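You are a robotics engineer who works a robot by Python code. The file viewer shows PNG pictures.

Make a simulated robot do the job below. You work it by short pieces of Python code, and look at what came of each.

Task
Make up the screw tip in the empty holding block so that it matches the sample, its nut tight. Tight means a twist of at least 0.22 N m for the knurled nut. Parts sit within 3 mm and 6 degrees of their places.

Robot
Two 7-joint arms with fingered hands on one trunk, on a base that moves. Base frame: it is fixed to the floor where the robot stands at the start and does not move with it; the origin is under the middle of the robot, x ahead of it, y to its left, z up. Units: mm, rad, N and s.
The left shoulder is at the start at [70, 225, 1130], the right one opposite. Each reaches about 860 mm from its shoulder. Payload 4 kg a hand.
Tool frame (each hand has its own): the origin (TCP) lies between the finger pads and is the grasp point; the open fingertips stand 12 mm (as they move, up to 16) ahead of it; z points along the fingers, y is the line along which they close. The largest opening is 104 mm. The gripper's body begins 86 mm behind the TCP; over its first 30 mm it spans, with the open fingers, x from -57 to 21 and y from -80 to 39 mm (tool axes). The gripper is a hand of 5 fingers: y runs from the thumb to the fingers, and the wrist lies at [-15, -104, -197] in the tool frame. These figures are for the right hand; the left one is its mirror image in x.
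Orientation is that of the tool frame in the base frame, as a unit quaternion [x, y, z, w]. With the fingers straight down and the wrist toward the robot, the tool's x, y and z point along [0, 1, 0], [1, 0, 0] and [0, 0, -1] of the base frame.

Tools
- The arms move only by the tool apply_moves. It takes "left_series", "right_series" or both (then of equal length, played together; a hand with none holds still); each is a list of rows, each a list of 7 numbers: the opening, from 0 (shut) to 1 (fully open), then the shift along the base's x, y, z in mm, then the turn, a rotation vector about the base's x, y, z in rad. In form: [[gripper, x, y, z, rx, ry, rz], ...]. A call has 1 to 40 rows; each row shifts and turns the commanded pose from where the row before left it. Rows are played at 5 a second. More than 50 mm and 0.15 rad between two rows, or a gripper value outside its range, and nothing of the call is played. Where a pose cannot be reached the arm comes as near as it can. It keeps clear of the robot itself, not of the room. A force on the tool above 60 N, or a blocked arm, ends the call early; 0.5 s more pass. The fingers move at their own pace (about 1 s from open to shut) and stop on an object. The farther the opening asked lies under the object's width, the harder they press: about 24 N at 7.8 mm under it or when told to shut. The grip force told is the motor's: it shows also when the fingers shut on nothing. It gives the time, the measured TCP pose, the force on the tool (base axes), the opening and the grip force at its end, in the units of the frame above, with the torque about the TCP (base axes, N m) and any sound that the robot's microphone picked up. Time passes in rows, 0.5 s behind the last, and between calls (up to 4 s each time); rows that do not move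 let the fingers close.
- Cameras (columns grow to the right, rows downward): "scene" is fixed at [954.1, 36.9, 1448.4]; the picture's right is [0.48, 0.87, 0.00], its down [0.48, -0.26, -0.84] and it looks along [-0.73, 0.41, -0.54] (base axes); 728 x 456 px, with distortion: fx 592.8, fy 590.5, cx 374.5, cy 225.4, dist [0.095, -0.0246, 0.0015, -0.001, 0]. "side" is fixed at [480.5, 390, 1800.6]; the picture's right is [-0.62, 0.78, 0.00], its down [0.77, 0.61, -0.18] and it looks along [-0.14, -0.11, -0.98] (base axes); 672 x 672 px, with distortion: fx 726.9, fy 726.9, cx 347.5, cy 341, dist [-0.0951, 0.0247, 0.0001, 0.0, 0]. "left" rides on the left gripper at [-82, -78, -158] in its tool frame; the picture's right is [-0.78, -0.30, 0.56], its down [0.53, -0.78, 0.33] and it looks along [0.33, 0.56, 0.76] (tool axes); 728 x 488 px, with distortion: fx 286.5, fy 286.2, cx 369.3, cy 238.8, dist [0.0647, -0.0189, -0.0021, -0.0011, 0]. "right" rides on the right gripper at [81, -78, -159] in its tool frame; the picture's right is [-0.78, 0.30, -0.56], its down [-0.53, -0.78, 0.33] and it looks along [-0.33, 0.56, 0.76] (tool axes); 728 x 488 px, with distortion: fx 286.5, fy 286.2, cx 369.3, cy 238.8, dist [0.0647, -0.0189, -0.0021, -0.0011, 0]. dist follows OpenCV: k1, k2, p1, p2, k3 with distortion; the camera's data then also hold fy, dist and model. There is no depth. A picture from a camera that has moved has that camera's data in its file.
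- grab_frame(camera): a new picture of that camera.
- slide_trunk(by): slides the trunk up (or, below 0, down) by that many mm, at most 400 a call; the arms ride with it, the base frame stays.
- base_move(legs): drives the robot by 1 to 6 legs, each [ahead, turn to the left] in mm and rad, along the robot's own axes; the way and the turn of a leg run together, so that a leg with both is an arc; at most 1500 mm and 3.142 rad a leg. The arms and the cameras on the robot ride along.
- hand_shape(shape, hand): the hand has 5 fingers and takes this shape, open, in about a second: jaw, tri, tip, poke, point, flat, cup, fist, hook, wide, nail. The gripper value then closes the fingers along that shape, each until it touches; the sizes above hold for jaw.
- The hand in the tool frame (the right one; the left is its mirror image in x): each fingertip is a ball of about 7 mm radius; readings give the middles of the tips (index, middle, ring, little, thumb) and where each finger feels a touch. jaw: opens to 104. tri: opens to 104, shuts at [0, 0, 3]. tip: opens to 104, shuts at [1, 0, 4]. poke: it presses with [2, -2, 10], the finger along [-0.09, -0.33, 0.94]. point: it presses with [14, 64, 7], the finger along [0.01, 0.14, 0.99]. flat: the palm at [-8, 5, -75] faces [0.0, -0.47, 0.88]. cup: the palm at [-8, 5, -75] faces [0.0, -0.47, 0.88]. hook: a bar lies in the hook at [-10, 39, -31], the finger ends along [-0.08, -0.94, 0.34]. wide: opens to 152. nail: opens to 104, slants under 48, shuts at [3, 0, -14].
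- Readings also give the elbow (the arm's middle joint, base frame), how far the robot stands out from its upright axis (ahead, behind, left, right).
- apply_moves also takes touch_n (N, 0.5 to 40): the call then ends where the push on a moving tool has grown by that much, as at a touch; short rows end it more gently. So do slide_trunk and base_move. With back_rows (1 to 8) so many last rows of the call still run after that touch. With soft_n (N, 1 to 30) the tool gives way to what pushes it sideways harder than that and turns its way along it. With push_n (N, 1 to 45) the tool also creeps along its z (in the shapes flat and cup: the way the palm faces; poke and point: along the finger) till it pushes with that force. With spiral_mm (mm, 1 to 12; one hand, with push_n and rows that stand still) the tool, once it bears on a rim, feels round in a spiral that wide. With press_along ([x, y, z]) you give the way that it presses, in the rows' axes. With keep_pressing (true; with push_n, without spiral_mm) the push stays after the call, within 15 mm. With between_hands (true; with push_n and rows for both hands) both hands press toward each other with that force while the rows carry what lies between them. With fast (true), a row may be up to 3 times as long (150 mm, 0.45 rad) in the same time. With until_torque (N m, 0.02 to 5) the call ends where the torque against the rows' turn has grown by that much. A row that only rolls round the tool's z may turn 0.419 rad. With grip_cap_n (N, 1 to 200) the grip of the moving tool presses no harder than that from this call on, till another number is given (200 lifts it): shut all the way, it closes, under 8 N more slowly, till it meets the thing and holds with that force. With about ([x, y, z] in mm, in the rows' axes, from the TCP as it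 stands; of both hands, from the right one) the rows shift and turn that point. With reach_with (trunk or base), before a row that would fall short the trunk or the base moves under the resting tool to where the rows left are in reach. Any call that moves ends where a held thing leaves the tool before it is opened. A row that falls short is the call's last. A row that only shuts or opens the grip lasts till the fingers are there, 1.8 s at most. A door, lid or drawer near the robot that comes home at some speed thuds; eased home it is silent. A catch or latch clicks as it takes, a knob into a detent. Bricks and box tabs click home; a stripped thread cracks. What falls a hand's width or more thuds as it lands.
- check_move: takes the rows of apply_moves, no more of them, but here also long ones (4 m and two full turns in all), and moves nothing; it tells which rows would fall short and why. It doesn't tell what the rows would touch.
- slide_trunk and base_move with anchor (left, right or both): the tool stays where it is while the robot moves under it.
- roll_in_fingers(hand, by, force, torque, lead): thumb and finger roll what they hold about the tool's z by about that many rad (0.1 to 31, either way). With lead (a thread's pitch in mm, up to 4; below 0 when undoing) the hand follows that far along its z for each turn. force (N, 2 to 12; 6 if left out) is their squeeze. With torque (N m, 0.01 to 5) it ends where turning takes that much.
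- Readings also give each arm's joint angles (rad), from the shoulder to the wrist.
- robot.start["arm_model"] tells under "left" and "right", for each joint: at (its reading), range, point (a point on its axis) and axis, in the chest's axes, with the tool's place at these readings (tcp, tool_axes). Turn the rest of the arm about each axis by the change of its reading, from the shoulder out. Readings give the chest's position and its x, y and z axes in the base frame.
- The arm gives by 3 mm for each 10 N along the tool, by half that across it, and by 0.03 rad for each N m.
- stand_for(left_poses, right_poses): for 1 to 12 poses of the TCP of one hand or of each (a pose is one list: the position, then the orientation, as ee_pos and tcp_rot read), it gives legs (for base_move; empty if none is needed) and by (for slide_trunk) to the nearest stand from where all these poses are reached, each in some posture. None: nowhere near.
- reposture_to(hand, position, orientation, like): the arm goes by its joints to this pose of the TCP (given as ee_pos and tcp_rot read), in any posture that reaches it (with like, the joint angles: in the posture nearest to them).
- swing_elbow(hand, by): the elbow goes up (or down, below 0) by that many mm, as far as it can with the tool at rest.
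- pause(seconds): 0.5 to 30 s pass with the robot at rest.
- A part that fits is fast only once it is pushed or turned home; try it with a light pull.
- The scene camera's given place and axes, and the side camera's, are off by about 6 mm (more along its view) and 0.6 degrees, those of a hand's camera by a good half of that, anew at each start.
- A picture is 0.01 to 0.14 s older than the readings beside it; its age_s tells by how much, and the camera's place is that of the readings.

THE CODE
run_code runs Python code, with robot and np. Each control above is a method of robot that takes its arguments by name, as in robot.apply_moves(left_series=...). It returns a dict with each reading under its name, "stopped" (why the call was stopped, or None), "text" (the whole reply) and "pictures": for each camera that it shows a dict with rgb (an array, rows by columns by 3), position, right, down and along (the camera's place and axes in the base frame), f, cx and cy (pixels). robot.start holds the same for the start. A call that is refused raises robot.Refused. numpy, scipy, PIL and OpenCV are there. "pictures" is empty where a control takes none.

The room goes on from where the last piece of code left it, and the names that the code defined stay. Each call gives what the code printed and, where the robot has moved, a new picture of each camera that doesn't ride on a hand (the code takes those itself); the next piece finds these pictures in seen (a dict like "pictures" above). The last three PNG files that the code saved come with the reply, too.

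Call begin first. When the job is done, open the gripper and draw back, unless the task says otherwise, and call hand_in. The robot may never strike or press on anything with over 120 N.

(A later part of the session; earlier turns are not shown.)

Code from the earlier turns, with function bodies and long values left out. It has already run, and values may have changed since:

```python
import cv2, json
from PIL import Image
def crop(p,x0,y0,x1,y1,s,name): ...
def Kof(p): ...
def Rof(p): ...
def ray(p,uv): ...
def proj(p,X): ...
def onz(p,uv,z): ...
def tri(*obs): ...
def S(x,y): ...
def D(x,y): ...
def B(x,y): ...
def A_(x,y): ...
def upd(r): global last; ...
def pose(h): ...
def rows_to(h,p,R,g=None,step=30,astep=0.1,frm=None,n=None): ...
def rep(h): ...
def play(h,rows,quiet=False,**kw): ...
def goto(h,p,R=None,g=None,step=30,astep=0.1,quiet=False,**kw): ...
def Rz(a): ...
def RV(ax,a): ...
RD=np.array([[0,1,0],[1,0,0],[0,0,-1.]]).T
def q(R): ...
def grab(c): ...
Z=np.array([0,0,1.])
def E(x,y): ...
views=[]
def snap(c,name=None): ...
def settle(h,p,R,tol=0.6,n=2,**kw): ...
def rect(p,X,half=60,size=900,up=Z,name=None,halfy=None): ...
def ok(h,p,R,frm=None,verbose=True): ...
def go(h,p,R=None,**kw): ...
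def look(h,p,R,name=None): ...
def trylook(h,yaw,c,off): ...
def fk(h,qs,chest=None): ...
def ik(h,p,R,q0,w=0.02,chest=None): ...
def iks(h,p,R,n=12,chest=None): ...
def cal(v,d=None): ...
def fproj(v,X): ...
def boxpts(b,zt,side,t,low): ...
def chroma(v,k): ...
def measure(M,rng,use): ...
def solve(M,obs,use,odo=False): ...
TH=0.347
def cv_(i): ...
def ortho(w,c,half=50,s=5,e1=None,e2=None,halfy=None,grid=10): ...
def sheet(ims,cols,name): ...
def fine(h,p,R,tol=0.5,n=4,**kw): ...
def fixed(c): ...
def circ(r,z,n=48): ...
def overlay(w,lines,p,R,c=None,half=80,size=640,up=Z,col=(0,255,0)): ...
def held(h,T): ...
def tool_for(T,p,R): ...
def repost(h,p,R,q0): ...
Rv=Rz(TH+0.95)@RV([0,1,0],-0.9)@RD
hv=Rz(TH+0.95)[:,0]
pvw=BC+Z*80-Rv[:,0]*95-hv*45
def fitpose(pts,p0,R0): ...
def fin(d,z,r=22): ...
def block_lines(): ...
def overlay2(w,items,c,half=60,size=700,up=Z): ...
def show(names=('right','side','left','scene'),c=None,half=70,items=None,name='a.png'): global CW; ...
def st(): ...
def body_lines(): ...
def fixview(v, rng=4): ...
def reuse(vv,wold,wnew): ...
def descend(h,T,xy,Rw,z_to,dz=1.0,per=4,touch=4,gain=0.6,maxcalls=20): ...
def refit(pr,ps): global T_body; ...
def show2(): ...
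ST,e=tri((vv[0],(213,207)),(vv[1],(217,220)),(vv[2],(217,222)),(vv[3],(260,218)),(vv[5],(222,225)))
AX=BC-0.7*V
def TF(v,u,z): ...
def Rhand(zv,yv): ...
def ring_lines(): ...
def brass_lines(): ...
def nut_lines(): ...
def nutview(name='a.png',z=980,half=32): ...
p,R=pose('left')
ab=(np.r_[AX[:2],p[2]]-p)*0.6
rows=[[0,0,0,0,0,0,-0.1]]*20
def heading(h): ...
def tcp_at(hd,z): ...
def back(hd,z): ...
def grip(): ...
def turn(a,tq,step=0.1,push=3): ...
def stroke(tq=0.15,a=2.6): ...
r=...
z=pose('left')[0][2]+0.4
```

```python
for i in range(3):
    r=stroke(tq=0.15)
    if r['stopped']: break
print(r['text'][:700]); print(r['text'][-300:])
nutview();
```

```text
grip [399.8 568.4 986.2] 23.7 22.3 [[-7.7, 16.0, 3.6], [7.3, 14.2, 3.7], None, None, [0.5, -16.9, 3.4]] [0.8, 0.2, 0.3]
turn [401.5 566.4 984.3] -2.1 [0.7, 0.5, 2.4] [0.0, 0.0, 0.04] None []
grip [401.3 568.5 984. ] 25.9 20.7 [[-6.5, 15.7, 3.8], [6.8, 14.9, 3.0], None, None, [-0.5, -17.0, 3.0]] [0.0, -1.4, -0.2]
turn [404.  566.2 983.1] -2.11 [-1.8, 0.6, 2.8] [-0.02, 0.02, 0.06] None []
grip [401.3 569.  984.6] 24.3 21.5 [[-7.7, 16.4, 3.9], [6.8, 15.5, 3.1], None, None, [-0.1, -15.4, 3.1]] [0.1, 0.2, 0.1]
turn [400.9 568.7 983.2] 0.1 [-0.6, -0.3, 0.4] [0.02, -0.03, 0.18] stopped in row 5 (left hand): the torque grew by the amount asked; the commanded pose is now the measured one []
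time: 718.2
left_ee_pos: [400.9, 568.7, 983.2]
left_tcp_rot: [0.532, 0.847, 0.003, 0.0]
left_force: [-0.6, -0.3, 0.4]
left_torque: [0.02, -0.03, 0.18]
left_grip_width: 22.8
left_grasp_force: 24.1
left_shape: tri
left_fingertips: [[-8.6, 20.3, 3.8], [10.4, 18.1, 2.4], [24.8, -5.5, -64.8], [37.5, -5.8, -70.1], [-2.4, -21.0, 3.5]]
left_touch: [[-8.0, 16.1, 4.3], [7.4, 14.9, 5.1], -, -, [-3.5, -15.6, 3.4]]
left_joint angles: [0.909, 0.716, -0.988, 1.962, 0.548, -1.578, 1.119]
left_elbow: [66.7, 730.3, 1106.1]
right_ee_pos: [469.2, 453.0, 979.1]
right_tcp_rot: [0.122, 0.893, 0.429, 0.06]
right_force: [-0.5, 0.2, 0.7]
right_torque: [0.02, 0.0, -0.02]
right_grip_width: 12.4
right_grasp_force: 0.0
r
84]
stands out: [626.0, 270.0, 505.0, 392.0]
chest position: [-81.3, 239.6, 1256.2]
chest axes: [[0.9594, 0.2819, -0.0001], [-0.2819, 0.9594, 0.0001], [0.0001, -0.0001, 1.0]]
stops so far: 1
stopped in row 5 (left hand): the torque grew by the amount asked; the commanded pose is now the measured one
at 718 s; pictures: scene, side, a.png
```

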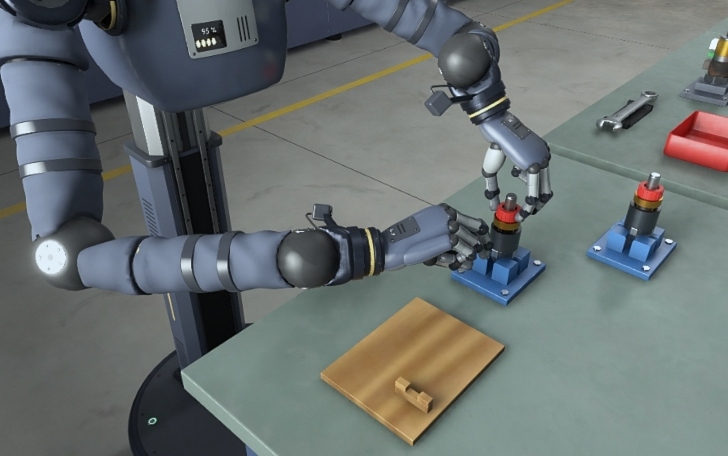

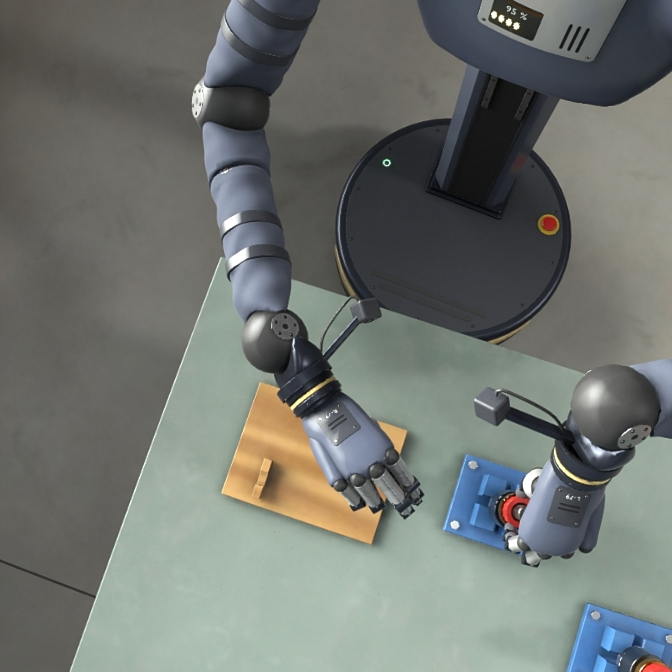

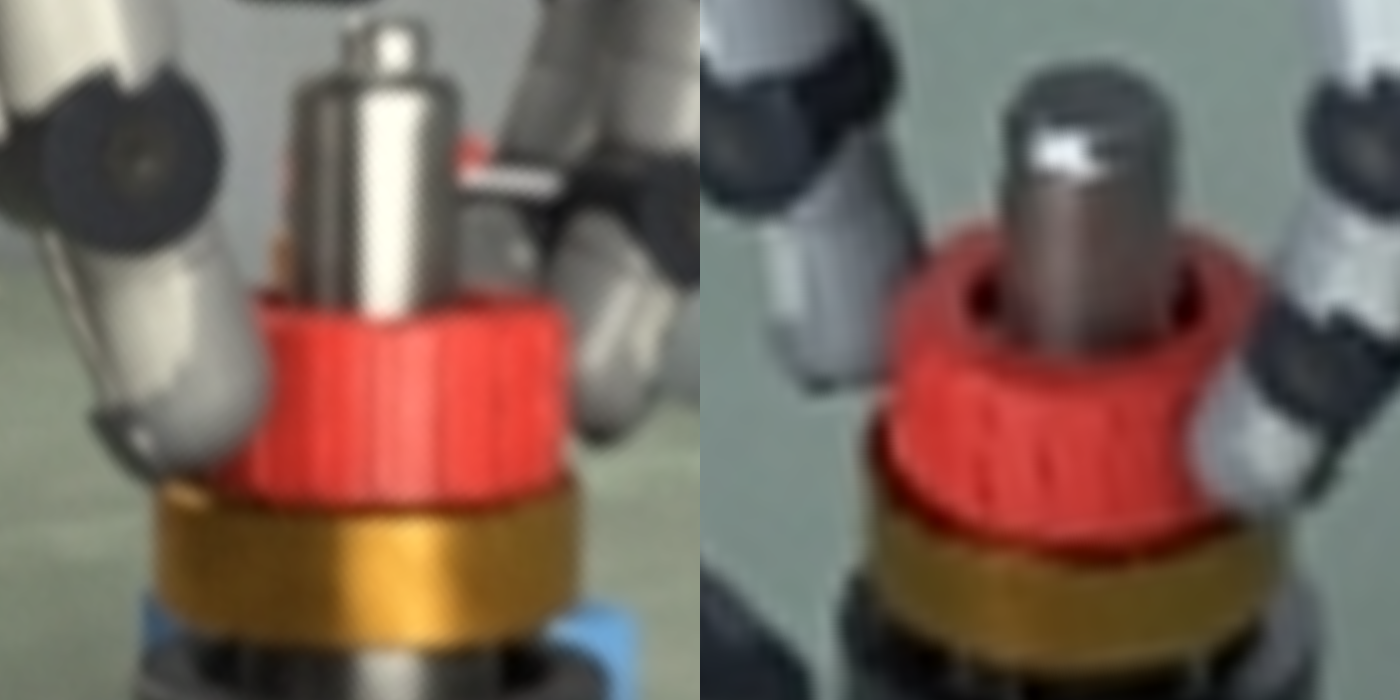

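```python
def tq(n=4):
    ts=[]
    for i in range(n):
        r=upd(robot.pause(seconds=0.5)); ts.append(r['left_torque'])
    return np.mean(ts,0),r
t,r=tq(); print('start',t,round(heading('left')-TH,3),[k for k in r if 'mean' in k])
for i in range(10):
    p,R=pose('left'); ab=-R[:,0]*1.8
    r=play('left',[[0,0,0,0,0,0,-0.02]]*2,quiet=True,about=list(map(float,ab)))
    extra=[l for l in r['text'].split('\n') if any(w in l for w in('sound','heard','crack','click'))]
    t,r2=tq(); print(i,t,round(heading('left')-TH,3),r2['left_mean force'],r2['left_grasp_force'],r2.get('left_touch'),r['stopped'],extra)
    if t[2]>0.32 or extra: break
nutview();
```

```text
start [ 0.005 -0.012  0.228] 0.104 ['left_mean force', 'right_mean force']
0 [ 0.013 -0.033  0.278] 0.072 [1.06, -0.66, 0.82] 24.0 [[-7.6, 15.9, 4.2], [5.6, 15.2, 5.1], None, None, [0.6, -17.1, 3.0]] None []
1 [0.015 0.01  0.277] 0.028 [0.81, -0.93, 0.4] 23.8 [[-6.9, 15.9, 4.4], [4.8, 15.5, 4.8], None, None, [-0.8, -17.8, 3.5]] None []
2 [ 0.003 -0.005  0.338] -0.009 [0.41, 0.47, 2.62] 24.1 [[-8.2, 15.5, 4.3], [4.7, 14.8, 5.4], None, None, [-1.3, -17.3, 3.4]] None []
at 728 s; pictures: scene, side, a.png
```

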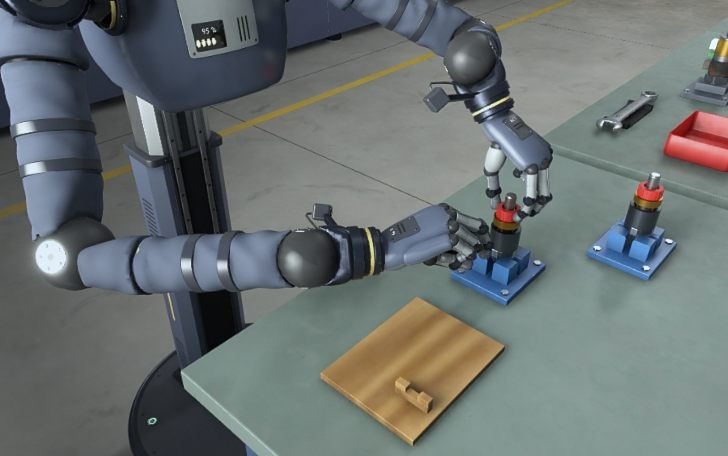

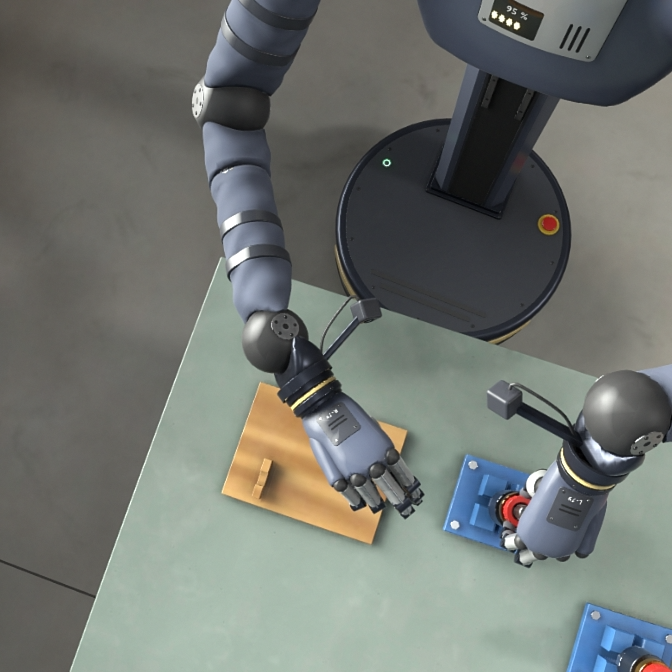

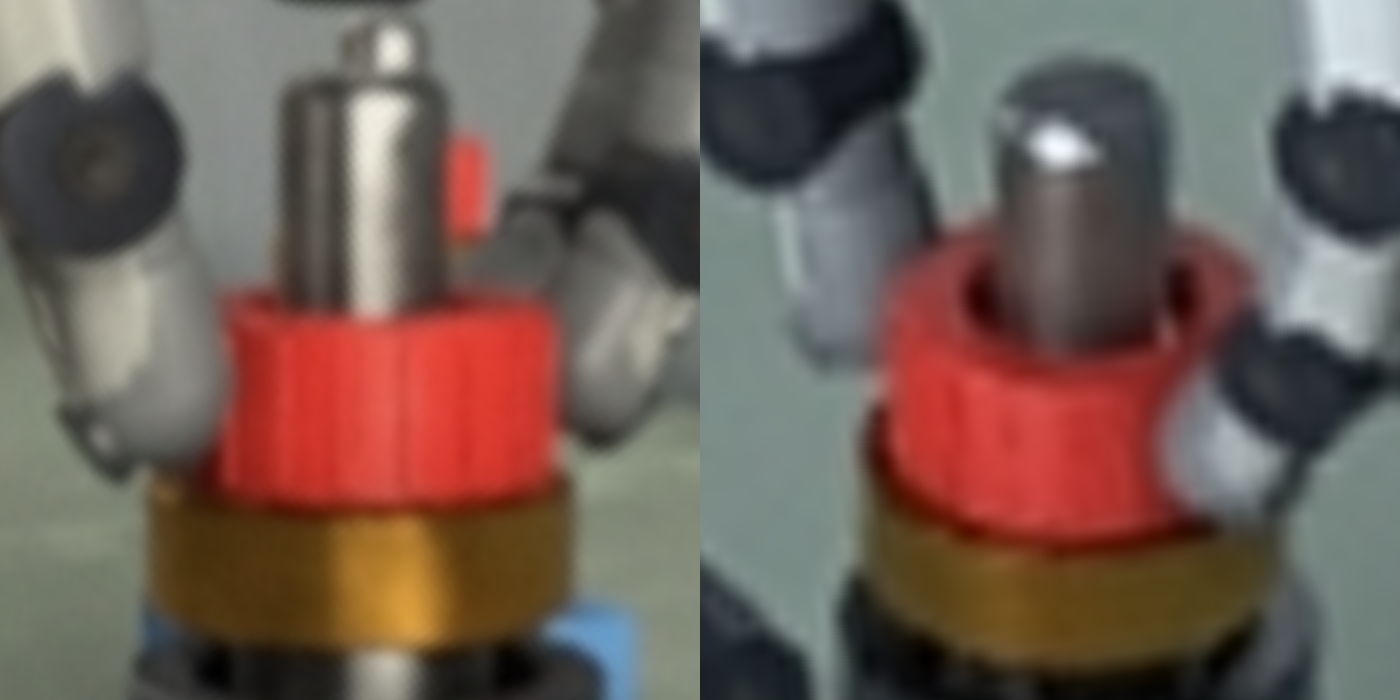

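```python
t,r=tq(10); print('held torque',t,r.get('left_touch'))
play('left',[[0.4,0,0,0,0,0,0]]+[[0.6,0,0,0,0,0,0]]*4)
t0,r=tq(10); print('zero',t0,r.get('left_touch'))
p,R=pose('left'); goto('left',p+Z*60,R,step=6,touch_n=4); go('left',p+Z*130,R)
go('right',pvw-hv*15,Rv,step=15); upd(robot.pause(seconds=0.5))
wR=cal(snap('right'))
p,R=pose('right'); go('right',p-hv*130+Z*100,R); go('right',TF(130,-20,1150),Rz(TH+0.4)@RD,g=1.0)
# side view of my assembly with the left camera, in the same relative pose as for the sample
R1=Rz(TH+0.3)@RV([0,1,0],-0.95)@RD
rel=views[7]['tcp'][0]-np.r_[ST[:2],0]; p1=np.r_[AX[:2],0]+rel; print(p1,rel)
print(robot.check_move(left_series=rows_to('left',p1+Z*120,R1)+rows_to('left',p1,R1,frm=(p1+Z*120,R1)))['text'])
s2=fixed('scene')
sheet([rect(s2,np.r_[AX[:2],945],80,700)['rgb'],rect(s2,np.r_[ST[:2],945],80,700)['rgb']],2,'a.png')
rect(wR,np.r_[AX[:2],955],70,900,name='b.png');
```

```text
held torque [-0.004 -0.007  0.328] [[-8.2, 15.0, 4.4], [6.5, 15.0, 5.2], None, None, [-0.1, -17.4, 2.7]]
left pos [400.4 569.2 981.6] z [ 0.002  0.003 -1.   ] y [0.947 0.322 0.003] F [0.9, 0.0, 0.5] T [0.0, -0.05, 0.02] w 60.7 gf 0.0 stopped None
zero [-0.003  0.008 -0.006] None
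left pos [ 401.8  570.  1043. ] z [ 0.003  0.005 -1.   ] y [0.947 0.322 0.005] F [0.0, 0.9, 1.0] T [-0.04, 0.0, -0.01] w 60.7 gf 0.1 stopped None
left pos [ 399.2  568.6 1109.7] z [ 0.003  0.005 -1.   ] y [0.947 0.322 0.005] F [0.5, -0.4, 0.5] T [0.02, -0.01, -0.04] w 60.7 gf 0.0 stopped None
right pos [475.9 484.  982.7] z [ 0.212  0.752 -0.625] y [0.166 0.602 0.781] F [0.6, -0.9, 0.5] T [0.01, 0.02, -0.01] w 12.4 gf 0.0 stopped None
right pos [ 441.4  359.3 1082.5] z [ 0.213  0.751 -0.625] y [0.168 0.602 0.781] F [0.0, -0.7, -0.5] T [-0.02, 0.02, 0.0] w 12.4 gf 0.1 stopped None
right pos [ 494.8  109.5 1150.3] z [-0.006  0.007 -1.   ] y [0.732 0.682 0.   ] F [0.4, 0.6, -0.2] T [0.04, 0.0, 0.0] w 99.2 gf 0.1 stopped None
[342.692 633.839 983.3  ] [-59.537  66.974 983.3  ]
every row is in reach
left fingertips at the last pose, as now bent (base frame): [[369.0, 643.0, 1013.0], [358.0, 656.0, 1014.0], [289.0, 625.0, 1011.0], [277.0, 630.0, 1014.0], [327.0, 623.0, 951.0]]
at 751 s; pictures: scene, side, a.png, b.png
```

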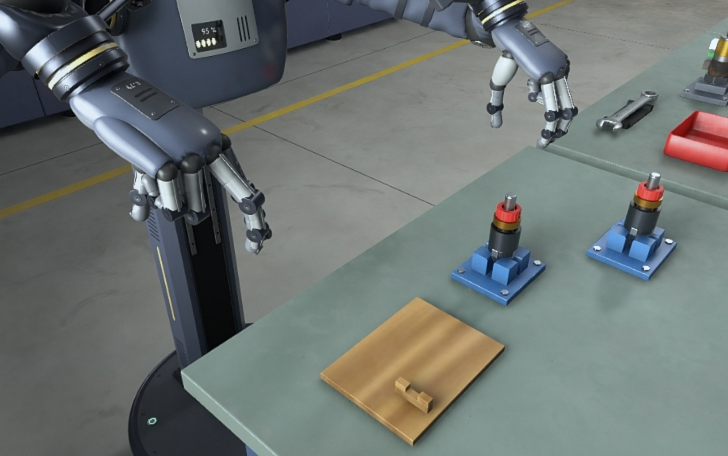

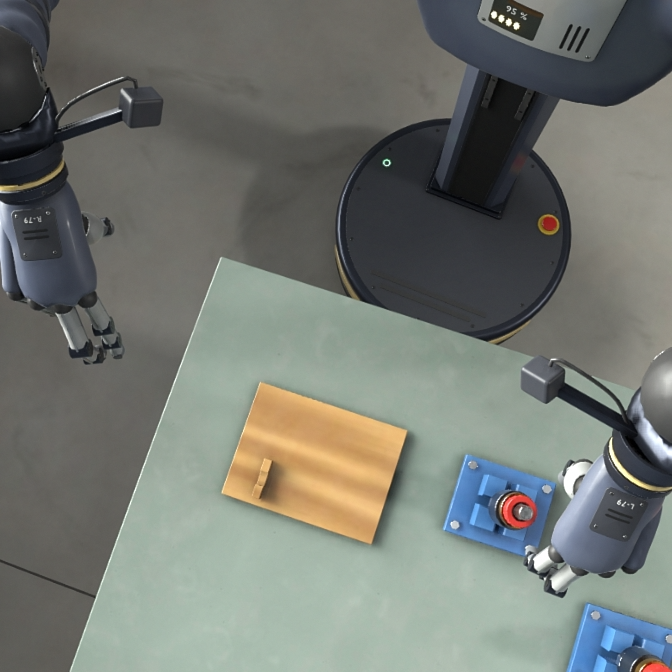

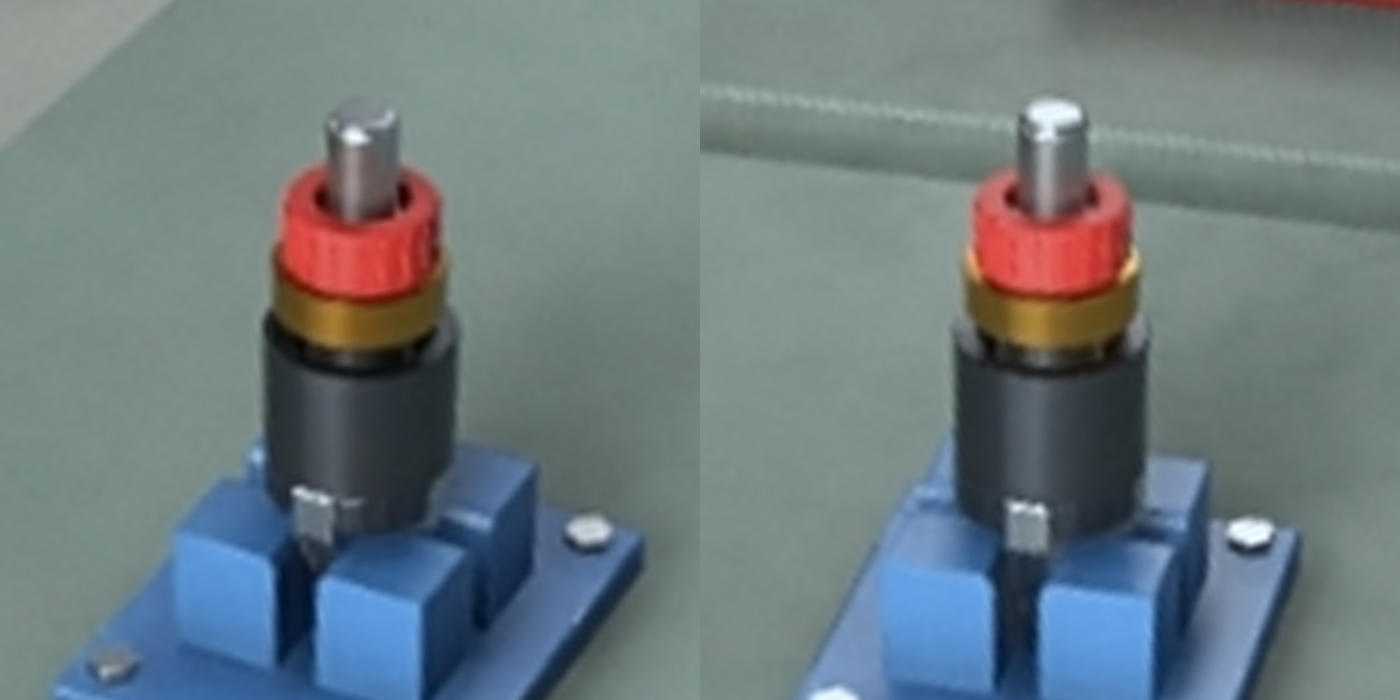

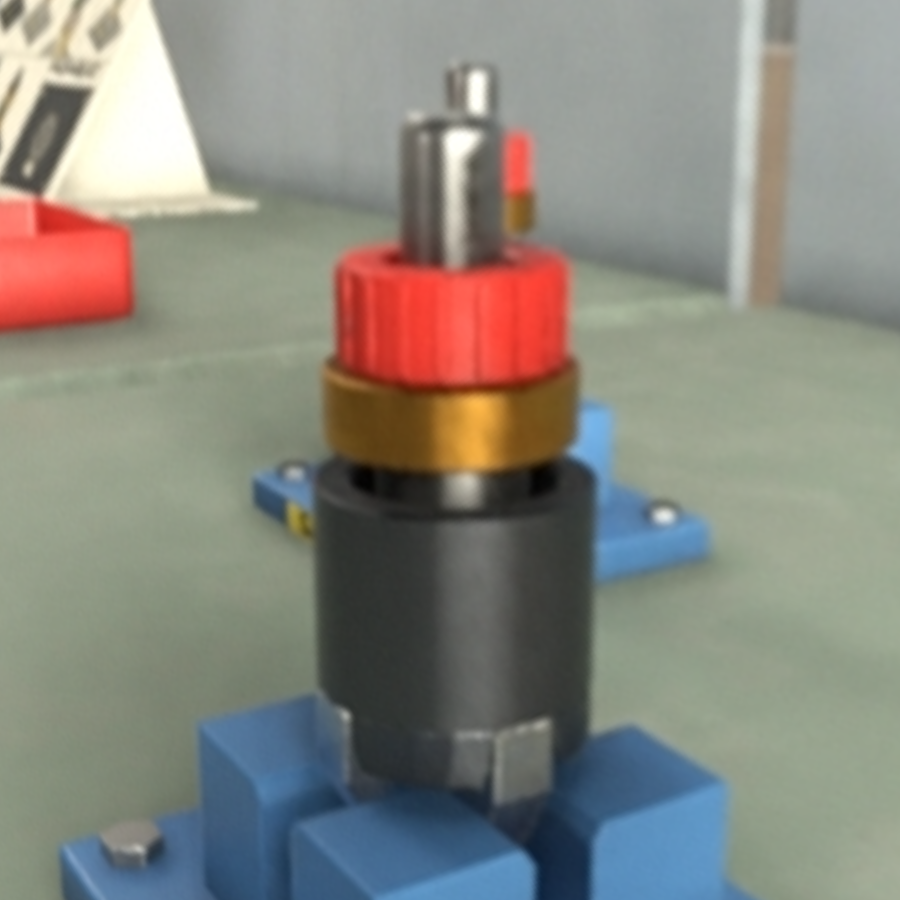

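```python
go('left',p1+Z*120,R1,step=20); go('left',p1,R1,step=15); fine('left',p1,R1,n=1,tol=1.5)
wL=cal(snap('left'))
a=rect(wL,np.r_[AX[:2],950],68,760)['rgb'].copy(); b=rect(cal(views[7]),np.r_[ST[:2],950],68,760)['rgb'].copy()
im=np.hstack([a,b])
for y in range(44,760,56): cv2.line(im,(0,y),(1519,y),(255,255,0),1)
Image.fromarray(im).save('a.png')
go('left',p1+Z*150+np.array([10,10,0]),R1,step=20)
go('left',[330,700,1200],Rz(TH)@RD,g=1.0)
play('left',[[1.0,0,0,0,0,0,0]]*3); play('right',[[1.0,0,0,0,0,0,0]]*3)
upd(robot.pause(seconds=2));
```

```text
left pos [ 342.4  634.7 1104.9] z [ 0.653  0.486 -0.581] y [0.464 0.349 0.814] F [-0.5, -0.1, 0.4] T [-0.04, -0.01, -0.01] w 60.9 gf 0.1 stopped None
left pos [345.3 633.5 983.4] z [ 0.648  0.494 -0.58 ] y [0.462 0.35  0.815] F [0.3, -0.4, 0.0] T [-0.01, 0.01, 0.02] w 60.9 gf 0.0 stopped None
left pos [341.6 633.  982.9] z [ 0.647  0.493 -0.582] y [0.463 0.352 0.813] F [0.0, 0.0, 0.2] T [0.01, 0.01, -0.04] w 60.9 gf 0.0 stopped None
left pos [ 350.   644.5 1134.6] z [ 0.651  0.485 -0.584] y [0.469 0.347 0.812] F [-1.1, -0.3, 0.2] T [-0.01, 0.05, 0.01] w 60.9 gf 0.0 stopped None
left pos [ 331.5  701.5 1198.7] z [ 0.001  0.002 -1.   ] y [0.94  0.341 0.002] F [-0.4, -0.3, -0.4] T [-0.01, 0.03, 0.0] w 103.5 gf 0.1 stopped None
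left pos [ 331.4  701.2 1198.9] z [ 0.005  0.007 -1.   ] y [0.94  0.341 0.007] F [0.7, -0.5, -1.1] T [0.02, -0.01, 0.0] w 103.5 gf 0.1 stopped None
right pos [ 494.6  110.1 1151.4] z [-0.003  0.008 -1.   ] y [0.732 0.682 0.003] F [-0.4, -0.8, 0.4] T [-0.01, 0.03, -0.01] w 99.2 gf 0.0 stopped None
at 764 s; pictures: scene, side, a.png
```

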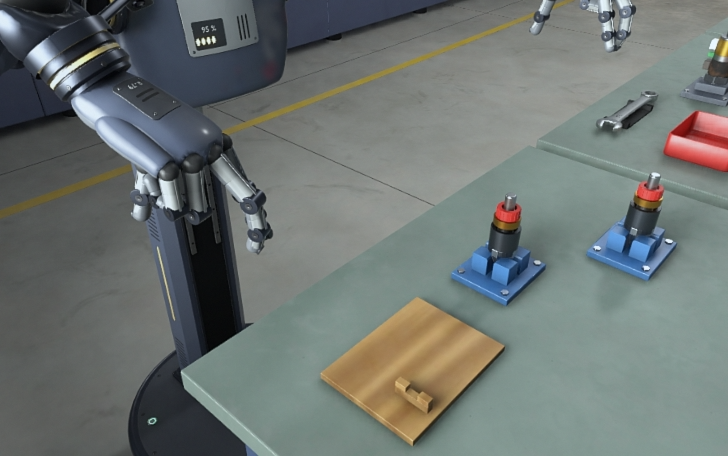

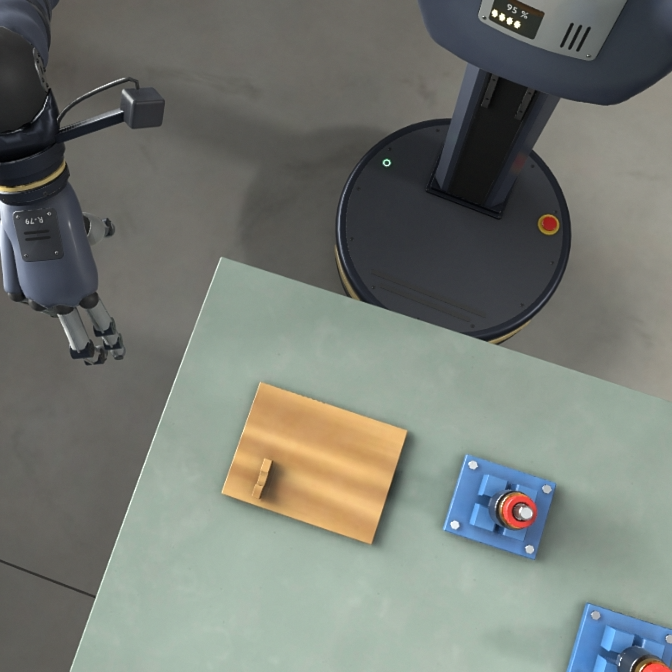

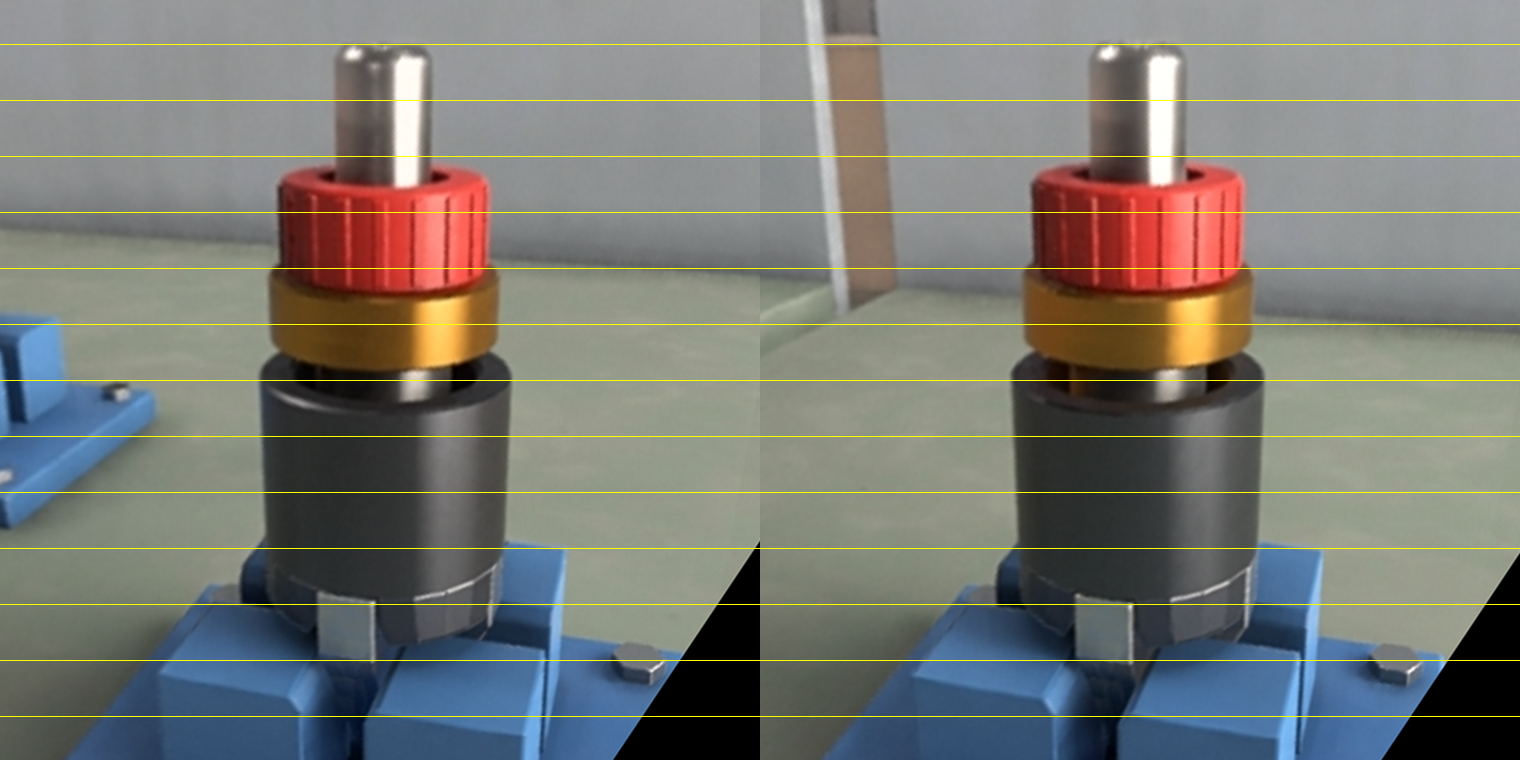

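Request:
hand_in()

```text
Handed in.
```

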